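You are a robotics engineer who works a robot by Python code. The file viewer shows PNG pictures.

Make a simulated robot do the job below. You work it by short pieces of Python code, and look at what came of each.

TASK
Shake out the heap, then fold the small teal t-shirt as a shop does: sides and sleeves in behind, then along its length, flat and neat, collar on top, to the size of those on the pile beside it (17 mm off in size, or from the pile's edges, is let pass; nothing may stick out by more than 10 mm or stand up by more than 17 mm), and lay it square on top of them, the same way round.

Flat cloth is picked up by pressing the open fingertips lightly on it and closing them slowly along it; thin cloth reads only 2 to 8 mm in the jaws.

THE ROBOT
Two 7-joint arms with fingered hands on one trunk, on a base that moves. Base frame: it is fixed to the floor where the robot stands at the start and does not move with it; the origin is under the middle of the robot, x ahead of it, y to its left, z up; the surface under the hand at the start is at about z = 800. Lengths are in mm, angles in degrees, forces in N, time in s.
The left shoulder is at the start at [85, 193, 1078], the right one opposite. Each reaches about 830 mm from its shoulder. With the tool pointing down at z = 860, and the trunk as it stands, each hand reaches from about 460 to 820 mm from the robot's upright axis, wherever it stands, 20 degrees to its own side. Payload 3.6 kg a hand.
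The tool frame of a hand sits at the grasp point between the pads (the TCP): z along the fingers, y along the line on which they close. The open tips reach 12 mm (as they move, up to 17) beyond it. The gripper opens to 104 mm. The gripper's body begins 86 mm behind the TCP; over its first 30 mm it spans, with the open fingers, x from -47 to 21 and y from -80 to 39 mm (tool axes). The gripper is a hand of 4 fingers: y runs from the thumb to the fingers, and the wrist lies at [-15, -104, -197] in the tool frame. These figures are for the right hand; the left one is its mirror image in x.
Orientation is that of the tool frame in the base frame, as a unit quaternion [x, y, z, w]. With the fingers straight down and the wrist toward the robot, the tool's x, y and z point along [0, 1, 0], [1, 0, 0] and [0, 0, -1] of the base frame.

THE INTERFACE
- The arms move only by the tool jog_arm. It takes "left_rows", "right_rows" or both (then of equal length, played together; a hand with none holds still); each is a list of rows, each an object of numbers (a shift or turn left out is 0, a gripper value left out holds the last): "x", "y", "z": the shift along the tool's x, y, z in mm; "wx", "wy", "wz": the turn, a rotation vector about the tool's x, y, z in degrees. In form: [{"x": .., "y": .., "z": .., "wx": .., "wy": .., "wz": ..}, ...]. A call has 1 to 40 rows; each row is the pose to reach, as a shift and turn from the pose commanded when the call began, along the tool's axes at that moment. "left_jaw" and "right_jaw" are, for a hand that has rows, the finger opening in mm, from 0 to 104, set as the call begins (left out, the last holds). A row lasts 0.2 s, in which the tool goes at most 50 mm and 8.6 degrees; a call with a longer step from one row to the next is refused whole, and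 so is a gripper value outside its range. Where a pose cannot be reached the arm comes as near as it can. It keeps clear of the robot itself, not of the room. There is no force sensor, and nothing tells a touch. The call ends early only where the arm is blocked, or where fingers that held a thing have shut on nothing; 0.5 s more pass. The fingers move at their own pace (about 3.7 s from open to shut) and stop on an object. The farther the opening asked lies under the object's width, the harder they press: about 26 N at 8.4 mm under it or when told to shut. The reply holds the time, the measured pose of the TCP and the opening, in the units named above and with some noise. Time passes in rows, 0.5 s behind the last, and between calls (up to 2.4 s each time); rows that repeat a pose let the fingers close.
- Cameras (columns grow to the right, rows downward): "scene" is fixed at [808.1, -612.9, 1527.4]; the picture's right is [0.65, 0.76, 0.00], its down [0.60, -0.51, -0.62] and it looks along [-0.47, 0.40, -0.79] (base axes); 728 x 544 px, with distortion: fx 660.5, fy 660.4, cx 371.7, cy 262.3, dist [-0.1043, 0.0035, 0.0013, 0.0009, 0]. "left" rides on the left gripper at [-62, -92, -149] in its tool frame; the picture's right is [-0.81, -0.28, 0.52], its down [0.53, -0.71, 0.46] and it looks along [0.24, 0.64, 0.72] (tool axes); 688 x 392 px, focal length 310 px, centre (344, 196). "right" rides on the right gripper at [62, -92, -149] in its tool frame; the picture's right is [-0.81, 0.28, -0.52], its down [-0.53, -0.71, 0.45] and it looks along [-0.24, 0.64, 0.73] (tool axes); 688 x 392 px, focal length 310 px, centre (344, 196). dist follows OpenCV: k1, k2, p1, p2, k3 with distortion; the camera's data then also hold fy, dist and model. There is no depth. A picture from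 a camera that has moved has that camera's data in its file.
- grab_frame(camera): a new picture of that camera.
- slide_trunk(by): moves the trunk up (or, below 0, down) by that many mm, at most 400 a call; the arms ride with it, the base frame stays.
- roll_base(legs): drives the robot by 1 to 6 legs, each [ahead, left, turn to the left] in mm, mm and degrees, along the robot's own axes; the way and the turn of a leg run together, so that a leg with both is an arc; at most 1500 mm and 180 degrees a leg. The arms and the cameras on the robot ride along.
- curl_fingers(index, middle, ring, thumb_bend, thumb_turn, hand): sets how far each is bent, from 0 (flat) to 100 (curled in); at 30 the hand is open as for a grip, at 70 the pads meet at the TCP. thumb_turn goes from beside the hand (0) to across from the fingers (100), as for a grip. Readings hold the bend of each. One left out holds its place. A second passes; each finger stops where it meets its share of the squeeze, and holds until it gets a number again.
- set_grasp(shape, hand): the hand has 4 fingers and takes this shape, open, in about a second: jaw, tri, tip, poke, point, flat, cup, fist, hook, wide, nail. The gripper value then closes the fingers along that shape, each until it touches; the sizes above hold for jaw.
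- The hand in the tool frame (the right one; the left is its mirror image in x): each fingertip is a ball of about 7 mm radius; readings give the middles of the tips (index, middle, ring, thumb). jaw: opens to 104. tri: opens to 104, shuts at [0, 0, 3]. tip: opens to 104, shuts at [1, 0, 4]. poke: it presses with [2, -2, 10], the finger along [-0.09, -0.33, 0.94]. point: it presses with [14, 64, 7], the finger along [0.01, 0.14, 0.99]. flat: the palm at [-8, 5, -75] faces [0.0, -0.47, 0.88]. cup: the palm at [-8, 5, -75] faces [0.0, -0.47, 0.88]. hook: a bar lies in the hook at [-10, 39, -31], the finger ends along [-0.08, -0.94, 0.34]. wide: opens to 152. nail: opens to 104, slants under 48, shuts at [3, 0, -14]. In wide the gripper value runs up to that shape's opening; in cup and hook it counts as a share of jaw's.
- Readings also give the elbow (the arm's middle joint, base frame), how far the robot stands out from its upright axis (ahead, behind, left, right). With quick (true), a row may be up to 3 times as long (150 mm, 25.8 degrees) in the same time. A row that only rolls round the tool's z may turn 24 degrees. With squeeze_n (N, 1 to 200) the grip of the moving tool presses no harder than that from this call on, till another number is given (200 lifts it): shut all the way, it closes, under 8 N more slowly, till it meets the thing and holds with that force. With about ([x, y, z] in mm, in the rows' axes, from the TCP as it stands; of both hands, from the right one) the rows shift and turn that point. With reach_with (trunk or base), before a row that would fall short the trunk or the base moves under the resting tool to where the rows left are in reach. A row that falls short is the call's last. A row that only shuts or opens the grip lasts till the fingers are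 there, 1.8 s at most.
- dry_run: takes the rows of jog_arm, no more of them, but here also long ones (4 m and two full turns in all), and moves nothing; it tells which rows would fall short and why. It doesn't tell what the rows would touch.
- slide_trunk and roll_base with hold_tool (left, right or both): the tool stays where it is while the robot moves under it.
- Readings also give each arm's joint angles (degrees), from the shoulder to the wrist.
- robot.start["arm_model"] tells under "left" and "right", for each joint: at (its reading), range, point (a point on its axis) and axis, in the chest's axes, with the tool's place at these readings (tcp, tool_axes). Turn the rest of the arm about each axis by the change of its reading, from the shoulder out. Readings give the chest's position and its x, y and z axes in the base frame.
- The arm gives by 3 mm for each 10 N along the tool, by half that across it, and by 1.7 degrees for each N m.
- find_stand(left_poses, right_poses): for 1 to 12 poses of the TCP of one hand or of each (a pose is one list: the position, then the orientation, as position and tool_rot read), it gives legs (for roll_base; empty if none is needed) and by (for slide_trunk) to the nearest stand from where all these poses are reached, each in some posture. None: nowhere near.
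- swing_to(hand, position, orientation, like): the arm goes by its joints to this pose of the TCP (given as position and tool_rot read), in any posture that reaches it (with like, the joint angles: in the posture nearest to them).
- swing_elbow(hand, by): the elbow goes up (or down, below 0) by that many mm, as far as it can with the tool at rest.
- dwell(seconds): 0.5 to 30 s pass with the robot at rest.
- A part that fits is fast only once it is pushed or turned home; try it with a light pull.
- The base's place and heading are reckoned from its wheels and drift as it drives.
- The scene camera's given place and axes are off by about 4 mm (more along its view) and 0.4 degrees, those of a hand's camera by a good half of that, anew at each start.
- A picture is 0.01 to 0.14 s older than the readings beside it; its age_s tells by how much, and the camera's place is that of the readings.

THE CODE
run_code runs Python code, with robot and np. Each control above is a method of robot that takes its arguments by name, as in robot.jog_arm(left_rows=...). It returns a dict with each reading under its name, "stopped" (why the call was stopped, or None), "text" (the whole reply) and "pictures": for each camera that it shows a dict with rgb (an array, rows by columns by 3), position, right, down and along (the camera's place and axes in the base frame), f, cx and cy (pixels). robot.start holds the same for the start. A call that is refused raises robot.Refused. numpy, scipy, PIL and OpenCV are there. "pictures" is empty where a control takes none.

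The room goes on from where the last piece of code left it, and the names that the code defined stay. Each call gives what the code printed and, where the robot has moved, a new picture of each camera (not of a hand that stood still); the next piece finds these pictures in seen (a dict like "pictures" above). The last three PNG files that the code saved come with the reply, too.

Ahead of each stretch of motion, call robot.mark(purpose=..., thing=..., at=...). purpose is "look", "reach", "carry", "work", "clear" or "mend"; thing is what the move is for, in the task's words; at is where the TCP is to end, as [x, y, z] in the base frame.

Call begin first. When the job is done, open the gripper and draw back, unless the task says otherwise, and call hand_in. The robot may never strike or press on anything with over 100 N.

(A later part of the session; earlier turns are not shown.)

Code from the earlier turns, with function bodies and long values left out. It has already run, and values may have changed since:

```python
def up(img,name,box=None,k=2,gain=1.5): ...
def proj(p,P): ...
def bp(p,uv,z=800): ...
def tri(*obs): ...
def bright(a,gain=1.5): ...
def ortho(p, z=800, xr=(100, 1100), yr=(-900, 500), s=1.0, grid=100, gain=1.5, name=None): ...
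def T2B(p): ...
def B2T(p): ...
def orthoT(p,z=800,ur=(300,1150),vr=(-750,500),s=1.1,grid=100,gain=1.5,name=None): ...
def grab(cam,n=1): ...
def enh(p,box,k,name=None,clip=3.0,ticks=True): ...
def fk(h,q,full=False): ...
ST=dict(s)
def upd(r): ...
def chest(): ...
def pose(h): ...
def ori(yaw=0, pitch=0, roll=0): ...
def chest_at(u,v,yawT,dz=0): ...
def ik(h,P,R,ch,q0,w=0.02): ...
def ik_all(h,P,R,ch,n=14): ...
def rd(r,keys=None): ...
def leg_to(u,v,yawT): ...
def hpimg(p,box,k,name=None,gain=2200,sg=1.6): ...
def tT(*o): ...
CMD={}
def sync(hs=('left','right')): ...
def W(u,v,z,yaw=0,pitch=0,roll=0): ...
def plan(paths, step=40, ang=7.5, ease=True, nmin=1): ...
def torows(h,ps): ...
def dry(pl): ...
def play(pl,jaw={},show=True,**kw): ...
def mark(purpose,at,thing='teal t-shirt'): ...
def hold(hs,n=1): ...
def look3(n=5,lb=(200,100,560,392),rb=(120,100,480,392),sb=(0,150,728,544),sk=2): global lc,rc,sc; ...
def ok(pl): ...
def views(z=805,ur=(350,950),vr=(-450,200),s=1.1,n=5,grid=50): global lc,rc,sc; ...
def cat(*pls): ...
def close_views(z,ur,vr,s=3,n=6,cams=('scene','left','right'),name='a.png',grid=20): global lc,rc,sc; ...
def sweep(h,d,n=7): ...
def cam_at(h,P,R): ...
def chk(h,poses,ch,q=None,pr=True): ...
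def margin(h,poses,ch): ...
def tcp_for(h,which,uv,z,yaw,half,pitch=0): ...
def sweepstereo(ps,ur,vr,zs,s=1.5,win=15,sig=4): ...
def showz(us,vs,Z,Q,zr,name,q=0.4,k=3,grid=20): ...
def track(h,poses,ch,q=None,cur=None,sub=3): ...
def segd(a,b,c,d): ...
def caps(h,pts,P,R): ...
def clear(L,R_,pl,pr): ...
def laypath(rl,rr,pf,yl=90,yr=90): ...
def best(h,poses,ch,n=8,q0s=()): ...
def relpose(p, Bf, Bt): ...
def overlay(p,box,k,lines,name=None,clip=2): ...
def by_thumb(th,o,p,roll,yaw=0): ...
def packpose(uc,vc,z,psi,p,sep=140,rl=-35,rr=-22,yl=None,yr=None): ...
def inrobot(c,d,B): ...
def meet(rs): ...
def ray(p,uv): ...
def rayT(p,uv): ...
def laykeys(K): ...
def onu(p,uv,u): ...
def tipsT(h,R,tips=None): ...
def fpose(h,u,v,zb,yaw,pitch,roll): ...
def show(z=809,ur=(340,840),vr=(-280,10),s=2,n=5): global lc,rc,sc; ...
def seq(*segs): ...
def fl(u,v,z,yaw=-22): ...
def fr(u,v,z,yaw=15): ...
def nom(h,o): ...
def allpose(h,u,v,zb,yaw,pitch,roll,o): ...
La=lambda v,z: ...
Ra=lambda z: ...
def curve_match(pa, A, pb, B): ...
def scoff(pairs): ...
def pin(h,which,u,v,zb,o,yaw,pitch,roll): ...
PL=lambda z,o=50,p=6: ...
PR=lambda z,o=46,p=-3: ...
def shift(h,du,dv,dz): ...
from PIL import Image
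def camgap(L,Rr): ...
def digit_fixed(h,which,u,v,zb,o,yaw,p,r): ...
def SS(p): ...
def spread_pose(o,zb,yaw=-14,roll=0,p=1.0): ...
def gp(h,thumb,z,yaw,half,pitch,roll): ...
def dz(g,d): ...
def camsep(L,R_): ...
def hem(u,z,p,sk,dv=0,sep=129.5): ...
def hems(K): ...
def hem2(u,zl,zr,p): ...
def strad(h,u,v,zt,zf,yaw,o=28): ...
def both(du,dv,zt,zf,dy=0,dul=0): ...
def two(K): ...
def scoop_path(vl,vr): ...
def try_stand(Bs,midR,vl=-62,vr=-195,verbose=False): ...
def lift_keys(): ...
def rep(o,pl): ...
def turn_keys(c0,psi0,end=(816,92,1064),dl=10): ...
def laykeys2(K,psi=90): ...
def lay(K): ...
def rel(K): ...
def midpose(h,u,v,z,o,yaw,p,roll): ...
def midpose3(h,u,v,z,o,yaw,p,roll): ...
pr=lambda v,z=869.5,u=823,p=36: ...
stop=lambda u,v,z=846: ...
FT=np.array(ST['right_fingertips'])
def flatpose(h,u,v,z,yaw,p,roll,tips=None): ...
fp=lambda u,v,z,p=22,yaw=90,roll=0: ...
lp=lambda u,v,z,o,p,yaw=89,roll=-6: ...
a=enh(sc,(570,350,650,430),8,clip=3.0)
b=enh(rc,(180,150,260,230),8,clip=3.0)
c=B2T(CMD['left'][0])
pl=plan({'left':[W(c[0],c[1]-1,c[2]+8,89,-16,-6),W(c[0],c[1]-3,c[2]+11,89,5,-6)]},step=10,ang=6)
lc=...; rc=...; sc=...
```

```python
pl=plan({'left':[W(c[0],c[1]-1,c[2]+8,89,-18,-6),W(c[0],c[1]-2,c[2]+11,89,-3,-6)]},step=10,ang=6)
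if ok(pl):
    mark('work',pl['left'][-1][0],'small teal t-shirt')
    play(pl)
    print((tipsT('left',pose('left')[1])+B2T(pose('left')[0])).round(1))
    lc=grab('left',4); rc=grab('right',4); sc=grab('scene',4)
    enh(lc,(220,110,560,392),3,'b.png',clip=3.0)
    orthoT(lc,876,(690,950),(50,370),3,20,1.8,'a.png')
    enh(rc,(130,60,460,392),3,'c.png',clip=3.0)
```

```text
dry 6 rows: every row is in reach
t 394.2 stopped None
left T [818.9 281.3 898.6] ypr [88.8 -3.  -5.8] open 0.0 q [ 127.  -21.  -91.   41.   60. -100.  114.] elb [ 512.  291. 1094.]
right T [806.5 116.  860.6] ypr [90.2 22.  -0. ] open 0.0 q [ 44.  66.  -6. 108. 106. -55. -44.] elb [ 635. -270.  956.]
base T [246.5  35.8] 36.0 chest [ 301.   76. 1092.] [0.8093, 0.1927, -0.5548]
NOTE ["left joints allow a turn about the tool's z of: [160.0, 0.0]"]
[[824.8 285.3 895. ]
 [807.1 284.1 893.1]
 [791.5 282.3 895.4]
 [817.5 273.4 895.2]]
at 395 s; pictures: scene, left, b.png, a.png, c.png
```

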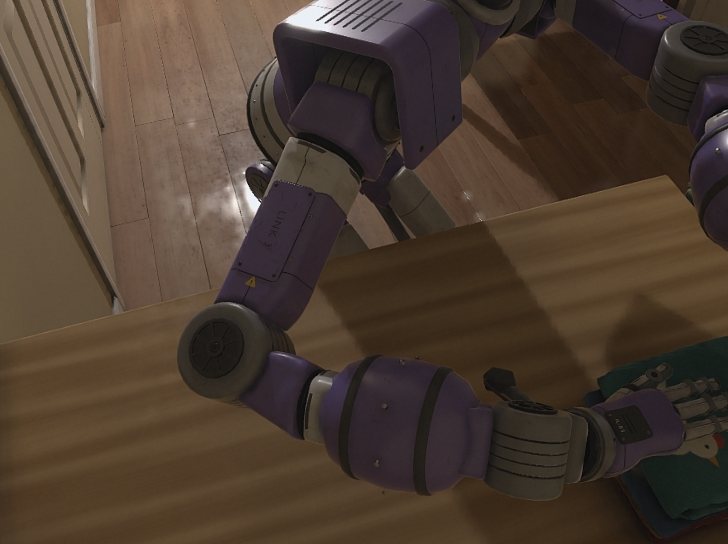

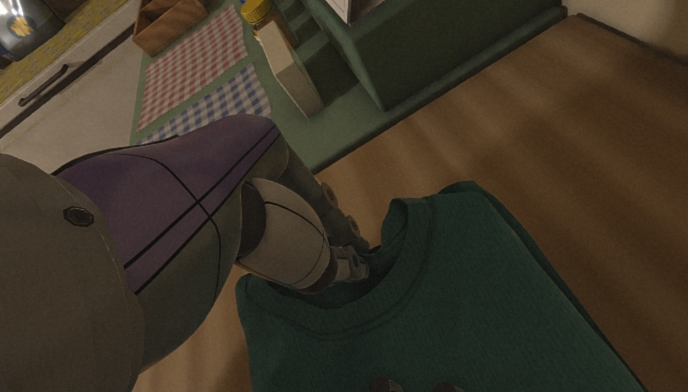

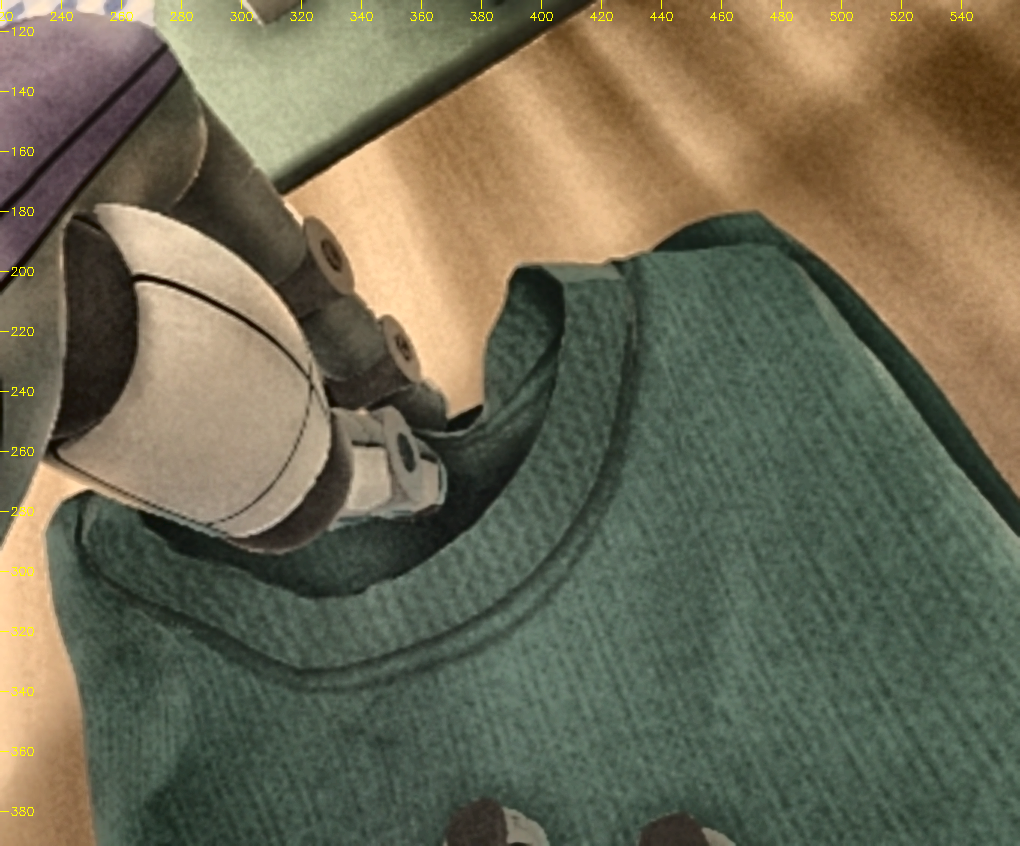

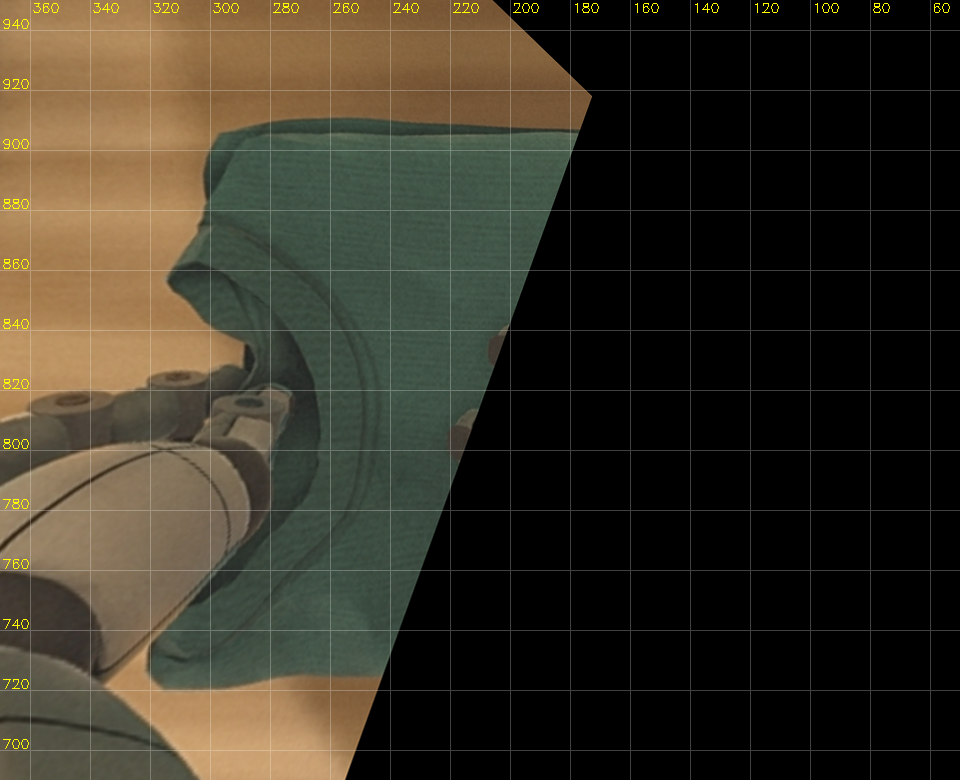

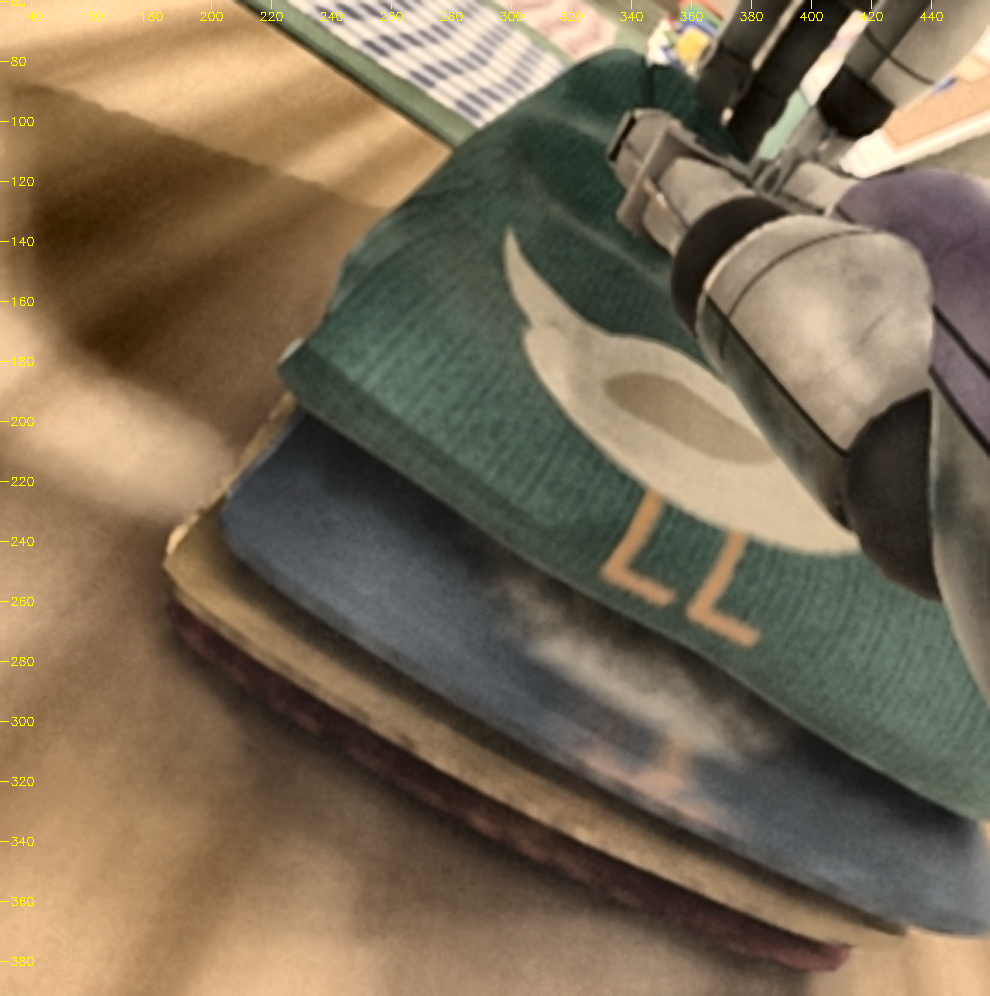

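```python
c=B2T(CMD['left'][0]); print(c, ST['left_opening'])
pl=seq(({'left':[W(c[0],c[1]+1,c[2]+6,89,-6,-6)]},dict(step=2,ang=1.2,ease=False)),({'left':[W(c[0],c[1]+8,c[2]+24,89,-18,-6),W(c[0]-4,c[1]+14,c[2]+50,89,-36,-6)]},dict(step=20,ang=7)))
if ok(pl):
    mark('clear',pl['left'][-1][0],'small teal t-shirt')
    play(pl,{'left':36})
    lcB=lc
    lc=grab('left',4); rc=grab('right',4); sc=grab('scene',4)
    enh(lc,(220,110,560,392),3,'b.png',clip=3.0)
    orthoT(lc,876,(690,950),(50,370),3,20,1.8,'a.png')
    enh(rc,(130,60,460,392),3,'c.png',clip=3.0)
```

```text
[819.36361294 282.56510373 898.3362316 ] 0.0
dry 10 rows: every row is in reach
t 399.4 stopped None
left T [814.7 296.4 949. ] ypr [ 89.  -36.1  -5.9] open 36.6 q [130. -11. -81.  34.  86. -95. 102.] elb [ 496.  346. 1121.]
right T [806.5 116.1 860.5] ypr [90.2 22.1 -0. ] open 0.0 q [ 44.  66.  -6. 108. 106. -55. -44.] elb [ 635. -270.  956.]
base T [246.5  35.8] 36.0 chest [ 301.   76. 1092.] [0.8094, 0.1926, -0.5548]
NOTE ["left joints allow a turn about the tool's z of: [140.0, 0.0]"]
at 399 s; pictures: scene, left, b.png, a.png, c.png
```

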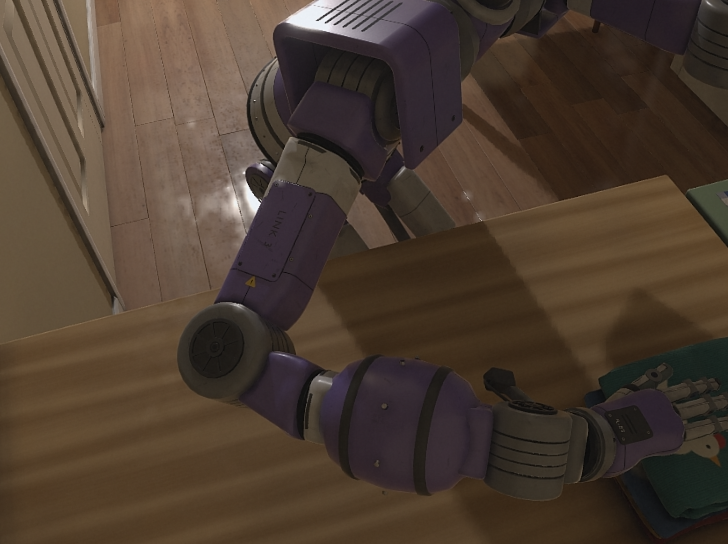

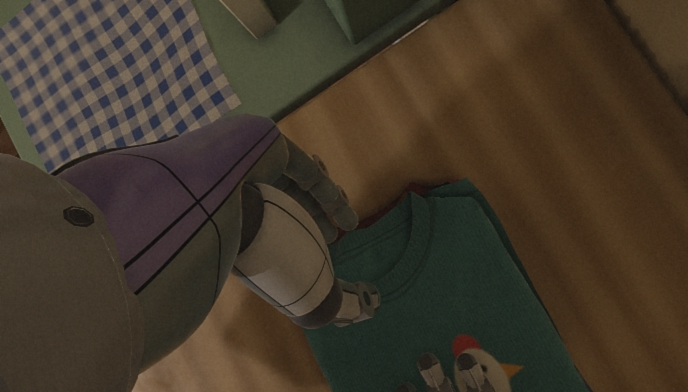

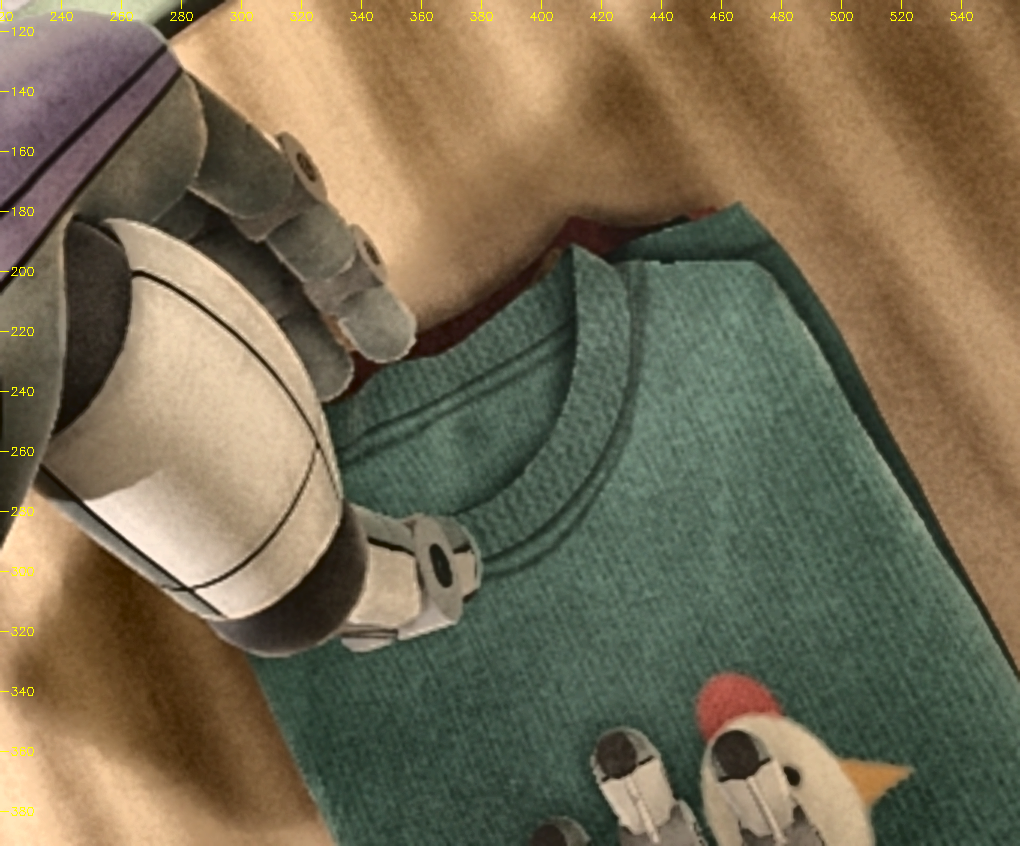

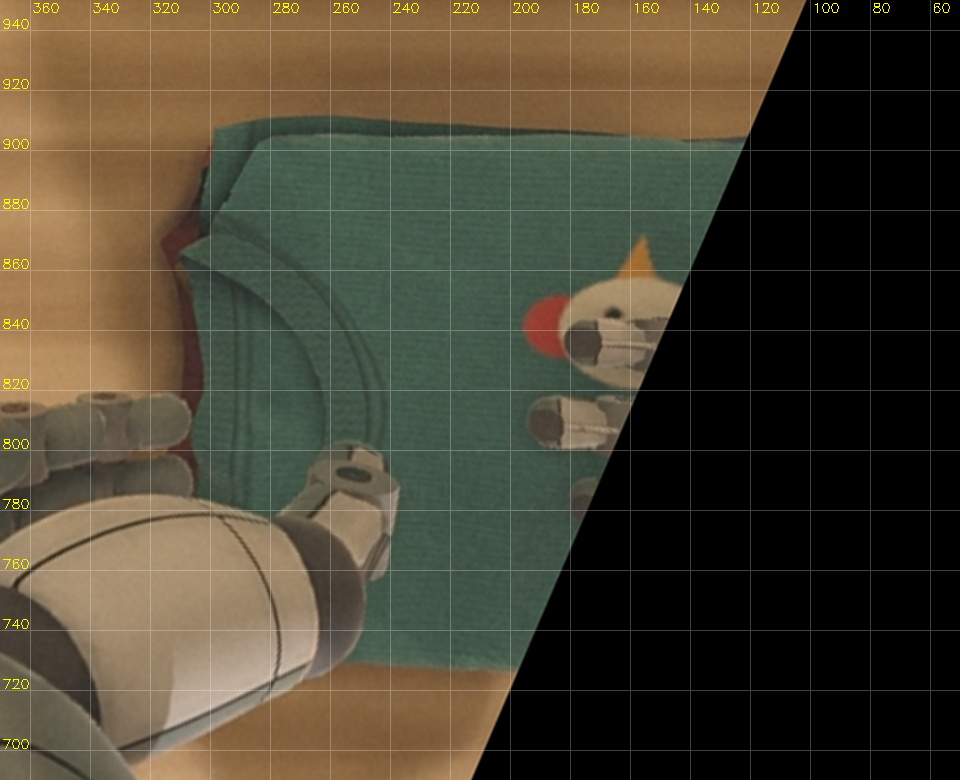

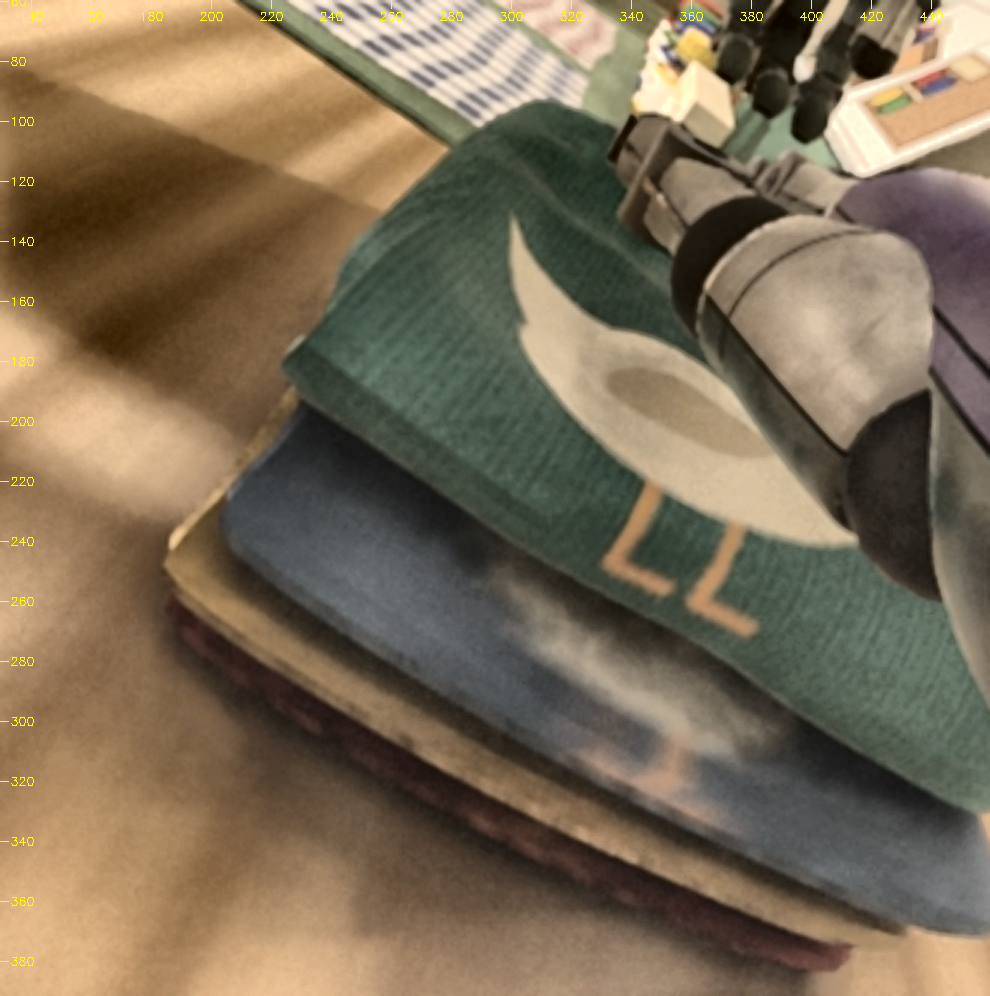

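```python
def atv(p,uv,v):
    o=B2T(p['position']); d=B2T(ray(p,uv)); return (o+d*(v-o[1])/d[1]).round(1)
def atu(p,uv,u):
    o=B2T(p['position']); d=B2T(ray(p,uv)); return (o+d*(u-o[0])/d[0]).round(1)
for v in (240,260,280): print('near shoulder sil',atv(rc,(312,93),v))
enh(sc,(560,320,728,544),4.5,'a.png',clip=2.0)
enh(lc,(400,150,620,392),4,'b.png',clip=3.0)
print(B2T(lc['position']))
```

```text
near shoulder sil [741.2 240.  897. ]
near shoulder sil [740.8 260.  891.9]
near shoulder sil [740.4 280.  886.8]
[ 860.18710174  311.78409197 1127.3       ]
at 399 s; pictures: a.png, b.png
```

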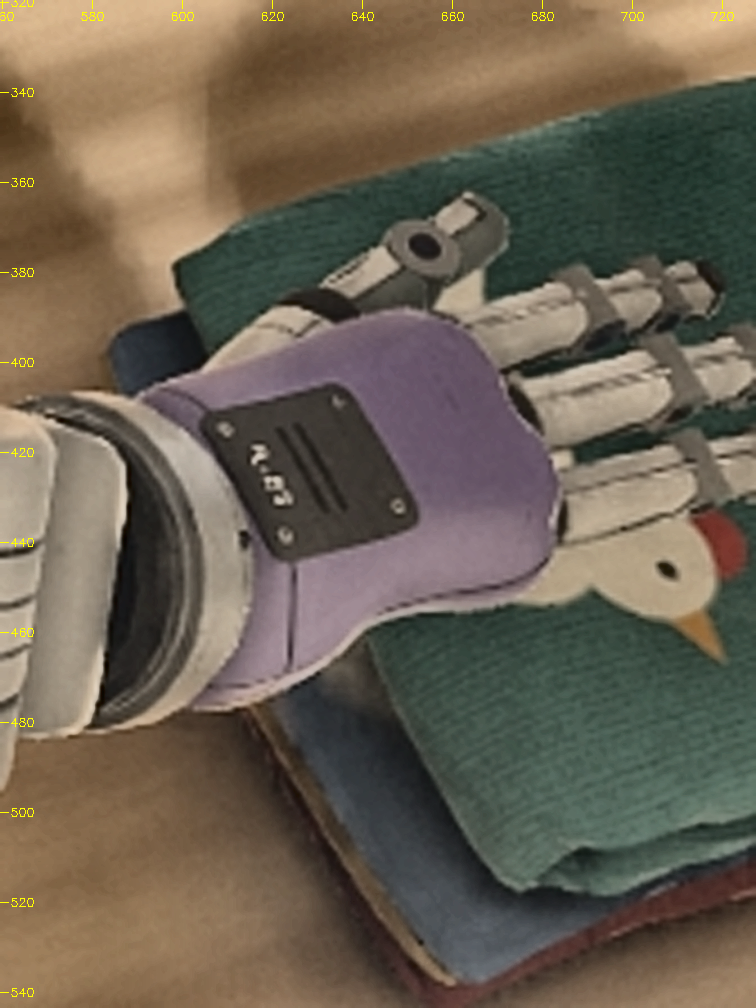

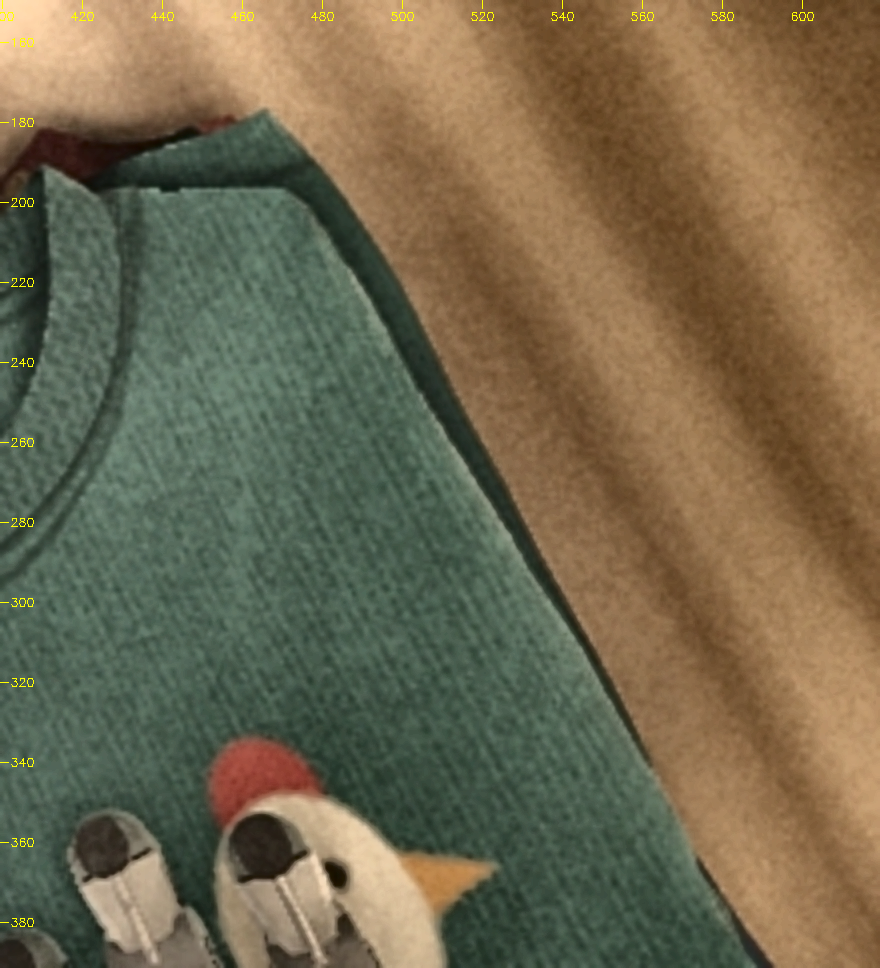

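```python
print('beak',tT((SS(sc),(720.3,466.5)),(lc,(524,366.5))))
print('eye',tT((SS(sc),(707.8,446.3)),(lc,(483.3,368.3))))
# reach checks for pats
fp=lambda u,v,z,p=26,yaw=90,roll=0: flatpose('right',u,v,z,yaw,p,roll)
for u,v in ((752,272),(752,180),(886,272),(886,180)):
    P=fp(u,v,880); print(u,v,B2T(P[0]).round(0),'palm',B2T(P[0]+P[1].apply([-8,5,-75])).round(0),'thumb',(tipsT('right',P[1],FT)[3]+B2T(P[0])).round(0),camsep(CMD['left'],P))
    ok(plan({'right':[fp(u,v,915),P]}))
```

```text
beak (array([869.8, 163.3, 889.7]), array([1.8, 1.8]))
eye (array([844.3, 168.6, 881.6]), array([1.4, 1.4]))
752 272 [742. 193. 820.] palm [750. 165. 889.] thumb [696. 222. 885.] 388
dry 5 rows: every row is in reach
752 180 [742. 101. 820.] palm [750.  73. 889.] thumb [696. 130. 885.] 456
dry 4 rows: every row is in reach
886 272 [876. 193. 820.] palm [884. 165. 889.] thumb [830. 222. 885.] 346
dry 5 rows: every row is in reach
886 180 [876. 101. 820.] palm [884.  73. 889.] thumb [830. 130. 885.] 421
dry 4 rows: every row is in reach
at 399 s; pictures: scene
```

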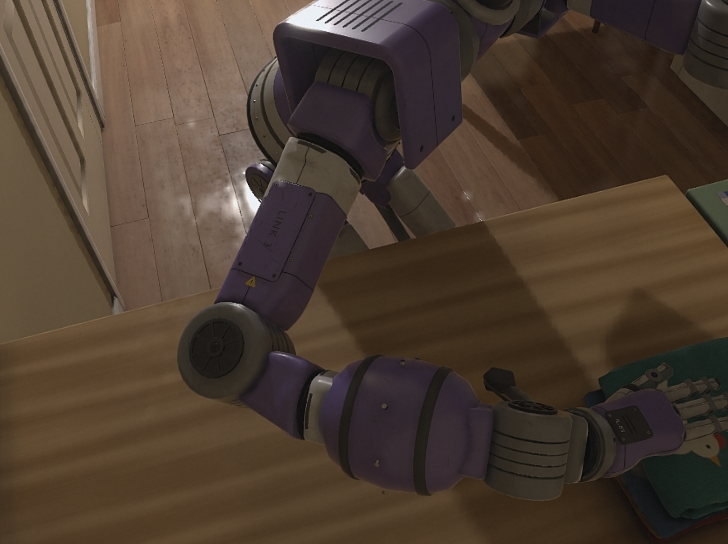

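```python
for p,roll in ((28,0),(28,8),(28,-8),(31,8),(31,-8)):
    P=fp(884,268,880,p,90,roll)
    print(p,roll,(tipsT('right',P[1],FT)+B2T(P[0])).round(0).tolist(),'palm',B2T(P[0]+P[1].apply([-8,5,-75])).round(0))
# side view of the hand from the scene picture for the pod
```

```text
28 0 [[863.0, 264.0, 878.0], [884.0, 275.0, 881.0], [905.0, 266.0, 881.0], [828.0, 218.0, 883.0]] palm [882. 161. 886.]
28 8 [[863.0, 262.0, 880.0], [884.0, 275.0, 881.0], [905.0, 267.0, 878.0], [833.0, 215.0, 890.0]] palm [889. 161. 886.]
28 -8 [[863.0, 265.0, 875.0], [885.0, 275.0, 881.0], [905.0, 264.0, 884.0], [825.0, 222.0, 876.0]] palm [874. 161. 885.]
31 8 [[863.0, 262.0, 880.0], [884.0, 275.0, 882.0], [905.0, 267.0, 878.0], [833.0, 214.0, 887.0]] palm [889. 161. 880.]
31 -8 [[863.0, 265.0, 875.0], [885.0, 274.0, 882.0], [905.0, 264.0, 883.0], [825.0, 222.0, 874.0]] palm [874. 161. 879.]
at 399 s; pictures: none, as the robot has not moved
```

```python
lcC=lc; scC=sc; rcC=rc
pl=seq(({'right':[fp(876,256,918,29,90,6),fp(884,268,900,31,90,8)]},dict(step=35)),({'right':[fp(884,268,880,31,90,8)]},dict(step=8)))
pl={'right':pl['right']+[pl['right'][-1]]*2}
if ok(pl):
    mark('work',pl['right'][-1][0],'small teal t-shirt')
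    play(pl)
    print(ST['right_fingertips']); print((tipsT('right',pose('right')[1])+B2T(pose('right')[0])).round(1))
    lc=grab('left',4); rc=grab('right',4); sc=grab('scene',4)
    orthoT(lc,876,(690,950),(50,370),3,20,1.8,'a.png')
    enh(rc,(0,0,688,392),1.6,'c.png',clip=2.0)
```

```text
dry 11 rows: every row is in reach
t 401.7 stopped None
left T [814.7 296.3 948.7] ypr [ 89.  -35.9  -5.8] open 36.6 q [130. -11. -81.  34.  86. -95. 102.] elb [ 496.  346. 1121.]
right T [870.8 193.4 815.9] ypr [90.  30.9  7.9] open 0.0 q [ 67.  43. -17.  74. 107. -66. -61.] elb [ 670. -151.  900.]
base T [246.5  35.8] 36.0 chest [ 301.   76. 1092.] [0.8095, 0.1926, -0.5547]
NOTE ["right joints allow a turn about the tool's z of: [230.0, -60.0]"]
[[11.4, 96.2, -24.0], [-10.4, 105.3, -20.0], [-32.7, 97.9, -23.8], [39.8, 55.5, -47.1]]
[[862.8 262.9 887.1]
 [883.9 274.2 885.8]
 [906.5 267.5 882.6]
 [837.8 214.2 889.1]]
at 402 s; pictures: scene, right, a.png, c.png
```

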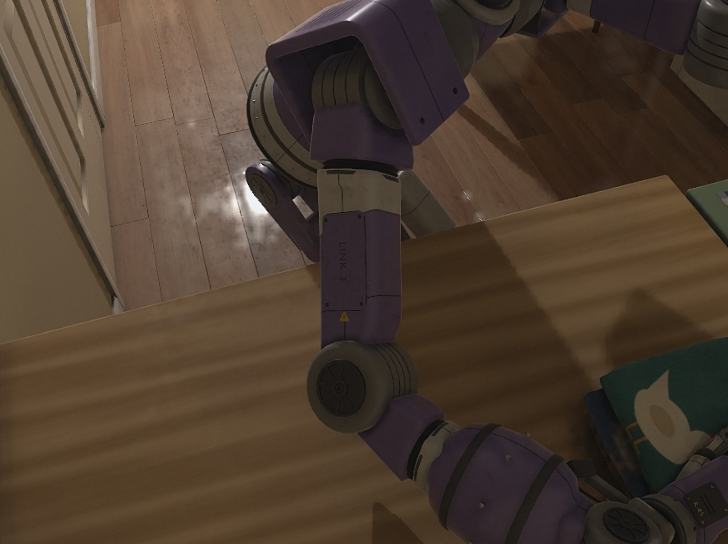

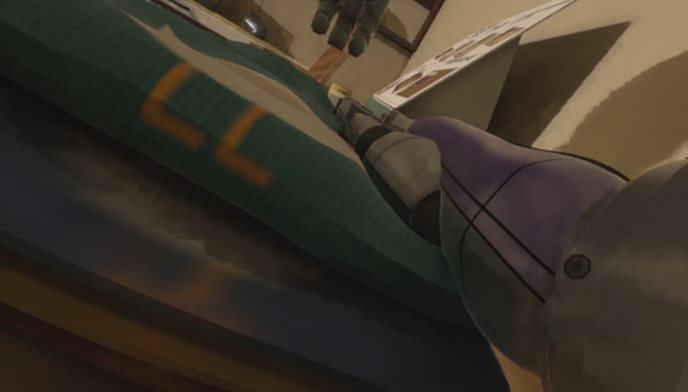

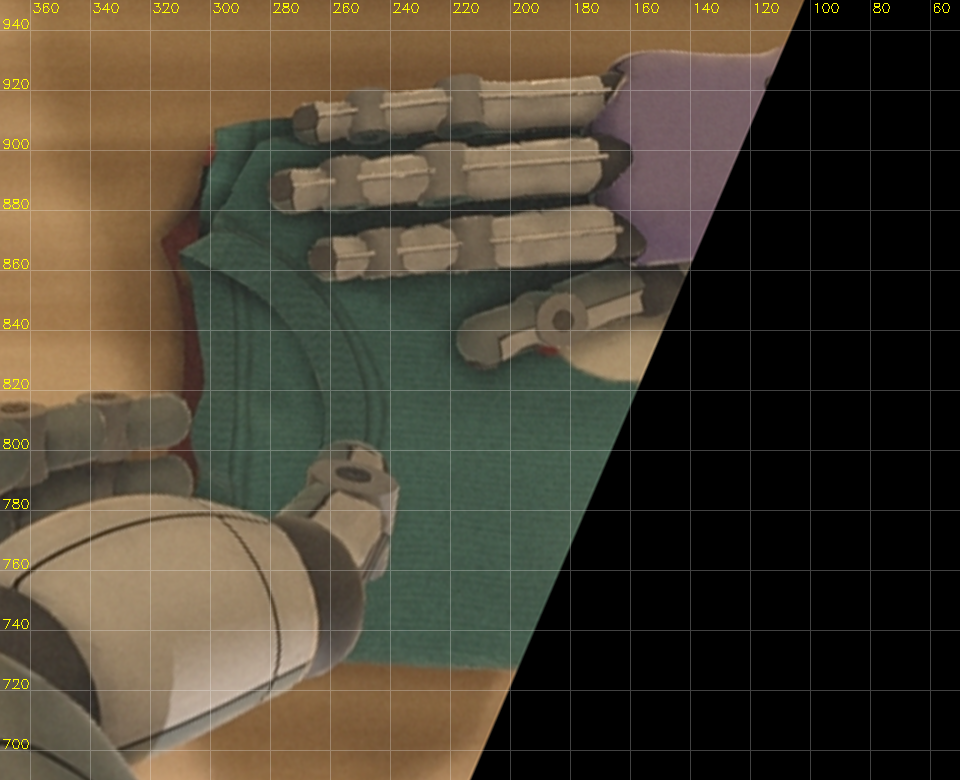

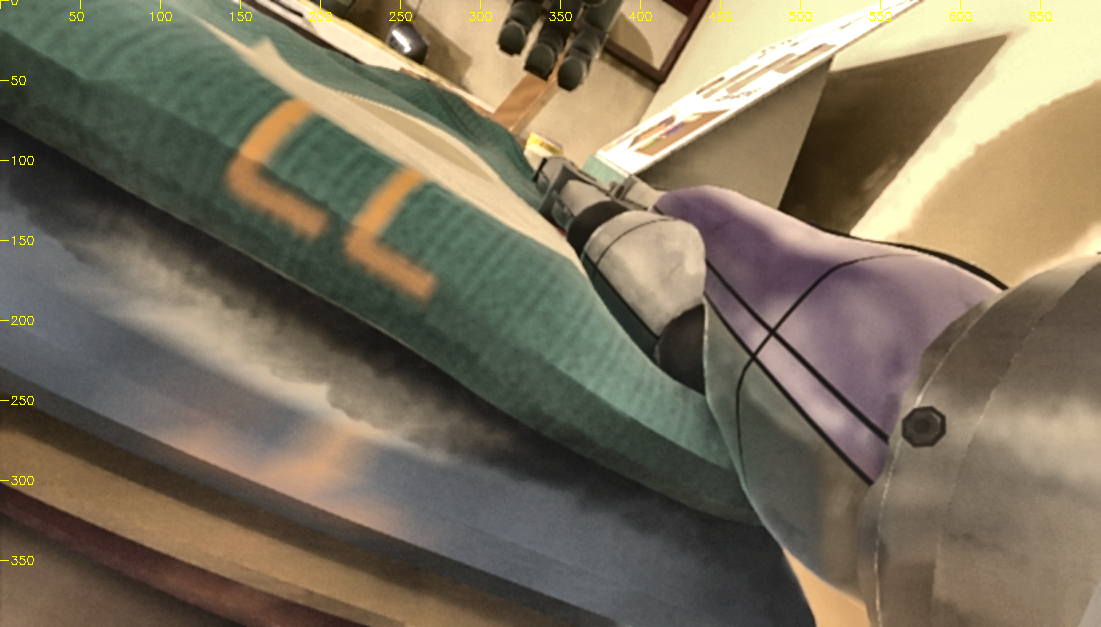

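```python
FT=np.array(ST['right_fingertips'])
P=fp(882,268,875,26,90,7)
print((tipsT('right',P[1],FT)+B2T(P[0])).round(0).tolist(),'palm',B2T(P[0]+P[1].apply([-8,5,-75])).round(0),'cam',B2T(P[0]+P[1].apply([62,-92,-149])).round(0))
pl=plan({'right':[P]},step=5,ang=2.5)
pl={'right':pl['right']+[pl['right'][-1]]*1}
if ok(pl):
    mark('work',pl['right'][-1][0],'small teal t-shirt')
    play(pl)
    print(B2T(CMD['right'][0]).round(1),ST['right_fingertips']); print((tipsT('right',pose('right')[1])+B2T(pose('right')[0])).round(1))
    lc=grab('left',4); rc=grab('right',4); sc=grab('scene',4)
    orthoT(lc,876,(690,950),(50,370),3,20,1.8,'a.png')
    enh(rc,(0,0,688,392),1.6,'c.png',clip=2.0)
```

```text
[[860.0, 263.0, 877.0], [882.0, 274.0, 875.0], [904.0, 267.0, 873.0], [835.0, 215.0, 883.0]] palm [886. 160. 880.] cam [825.  37. 912.]
dry 5 rows: every row is in reach
t 405.1 stopped None
left T [814.7 296.4 948.7] ypr [ 89.  -35.9  -5.8] open 36.6 q [130. -11. -81.  34.  86. -95. 102.] elb [ 496.  346. 1121.]
right T [868.6 186.8 813.1] ypr [89.9 26.   7. ] open 0.0 q [ 67.  45. -20.  77. 104. -66. -56.] elb [ 673. -159.  908.]
base T [246.5  35.8] 36.0 chest [ 301.   76. 1092.] [0.8094, 0.1926, -0.5547]
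NOTE ["right joints allow a turn about the tool's z of: [220.0, -70.0]"]
[868.8 187.6 812.2] [[11.4, 96.2, -24.0], [-10.2, 107.8, -20.4], [-33.3, 99.2, -24.9], [35.7, 58.0, -47.3]]
[[860.4 262.2 877.9]
 [881.4 275.3 877.4]
 [904.9 266.8 875.1]
 [839.1 216.5 884.7]]
at 405 s; pictures: scene, right, a.png, c.png
```

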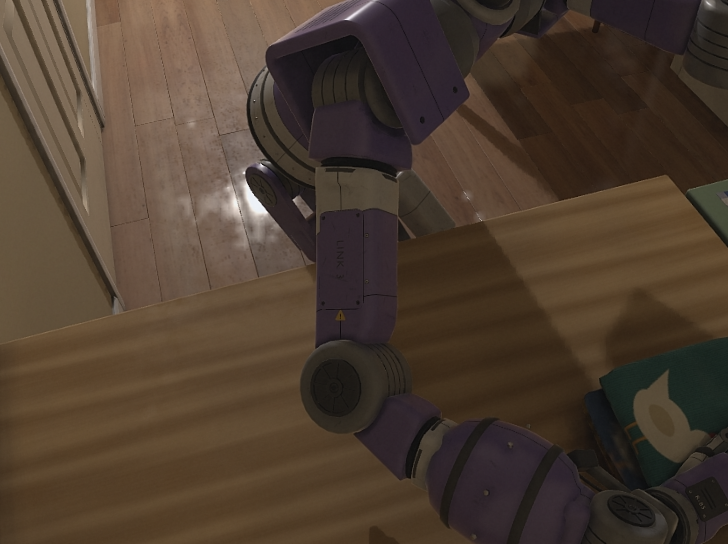

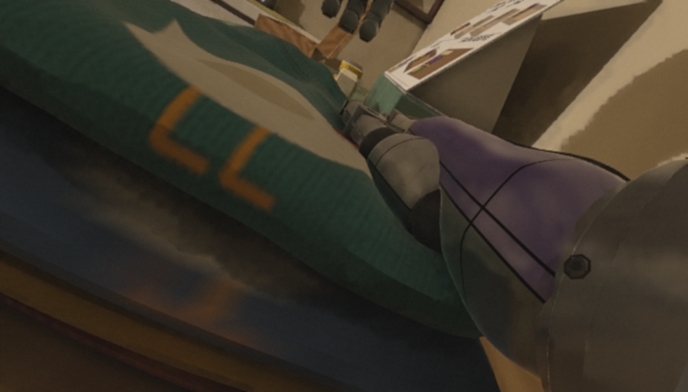

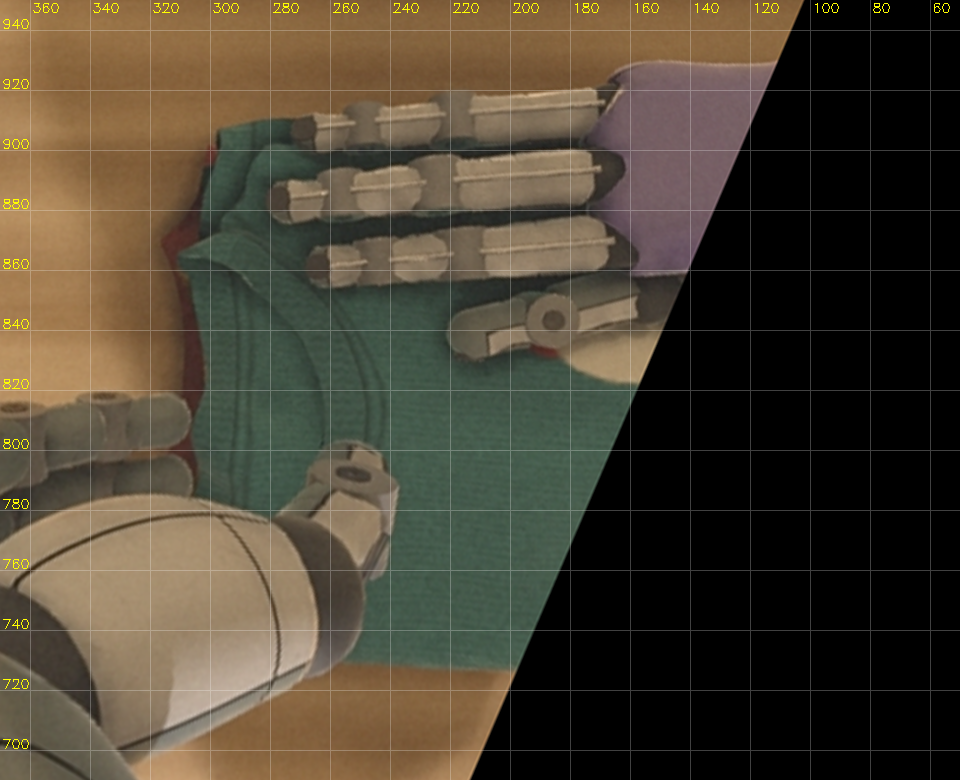

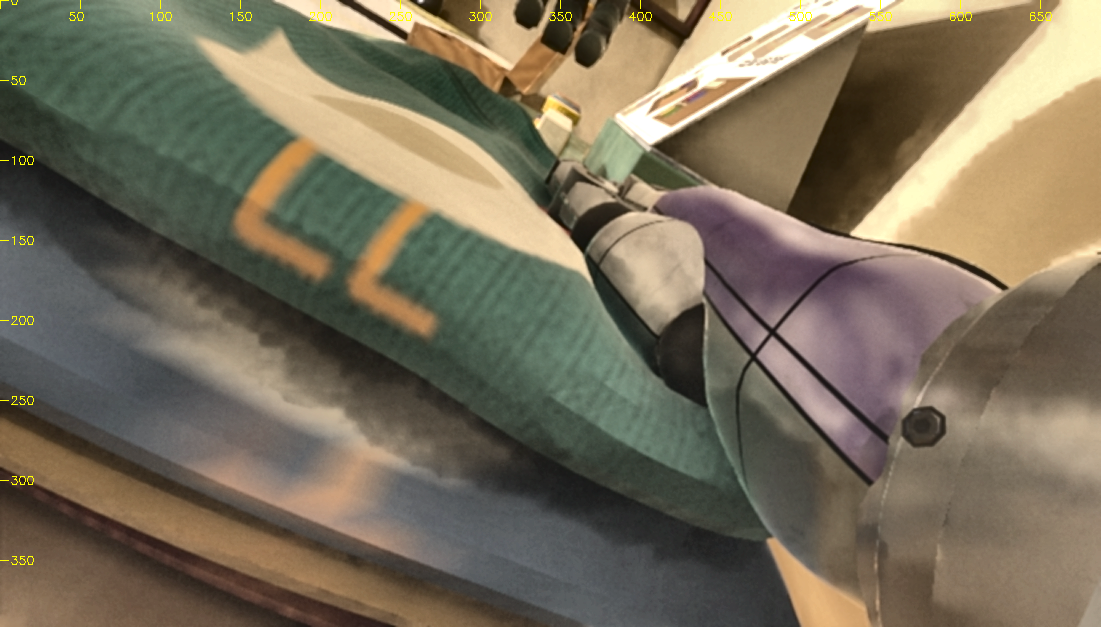

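```python
def pat(u,v,z,p=26,yaw=90,roll=0,zt=908,n=2,frm=None):
    c=B2T(CMD['right'][0]); P=fp(u,v,z,p,yaw,roll); Pt=fp(u,v,zt,p,yaw,roll)
    up=(T2B([c[0],c[1],max(c[2],B2T(Pt[0])[2]-4)]),CMD['right'][1])
    pl=seq(({'right':[up,Pt,fp(u,v,z+14,p,yaw,roll)]},dict(step=32)),({'right':[P]},dict(step=6,ease=False)))
    return {'right':pl['right']+[P]*n}
pl=pat(882,172,875,26,90,7)
if ok(pl):
    mark('work',pl['right'][-1][0],'small teal t-shirt')
    play(pl)
    print(B2T(CMD['right'][0]).round(1),ST['right_fingertips']); print((tipsT('right',pose('right')[1])+B2T(pose('right')[0])).round(1))
    lc=grab('left',4); rc=grab('right',4); sc=grab('scene',4)
    A=orthoT(lc,876,(690,950),(130,330),3,20,1.8); B=orthoT(lcC,876,(690,950),(130,330),3,20,1.8)
    Image.fromarray(np.hstack([A,B])).save('a.png')
    enh(rc,(0,0,688,392),1.6,'c.png',clip=2.0)
```

```text
dry 11 rows: every row is in reach
t 408.9 stopped None
left T [814.6 296.4 948.8] ypr [ 89.  -35.9  -5.8] open 36.6 q [131. -11. -81.  34.  86. -95. 102.] elb [ 496.  346. 1120.]
right T [868.5  91.2 813.7] ypr [89.9 26.4  6.9] open 96.0 q [ 55.  55. -10.  79. 114. -70. -64.] elb [ 651. -223.  921.]
base T [246.5  35.8] 36.0 chest [ 301.   76. 1091.] [0.8089, 0.1925, -0.5555]
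NOTE ["right joints allow a turn about the tool's z of: [40.0, -110.0]"]
[868.8  91.6 812.2] [[11.4, 96.1, -25.1], [-10.6, 107.4, -21.1], [-32.6, 97.0, -25.1], [40.1, 55.8, -46.2]]
[[860.3 165.6 880. ]
 [881.7 178.7 879.1]
 [904.  168.7 875.6]
 [834.3 118.7 883.9]]
at 409 s; pictures: scene, right, a.png, c.png
```

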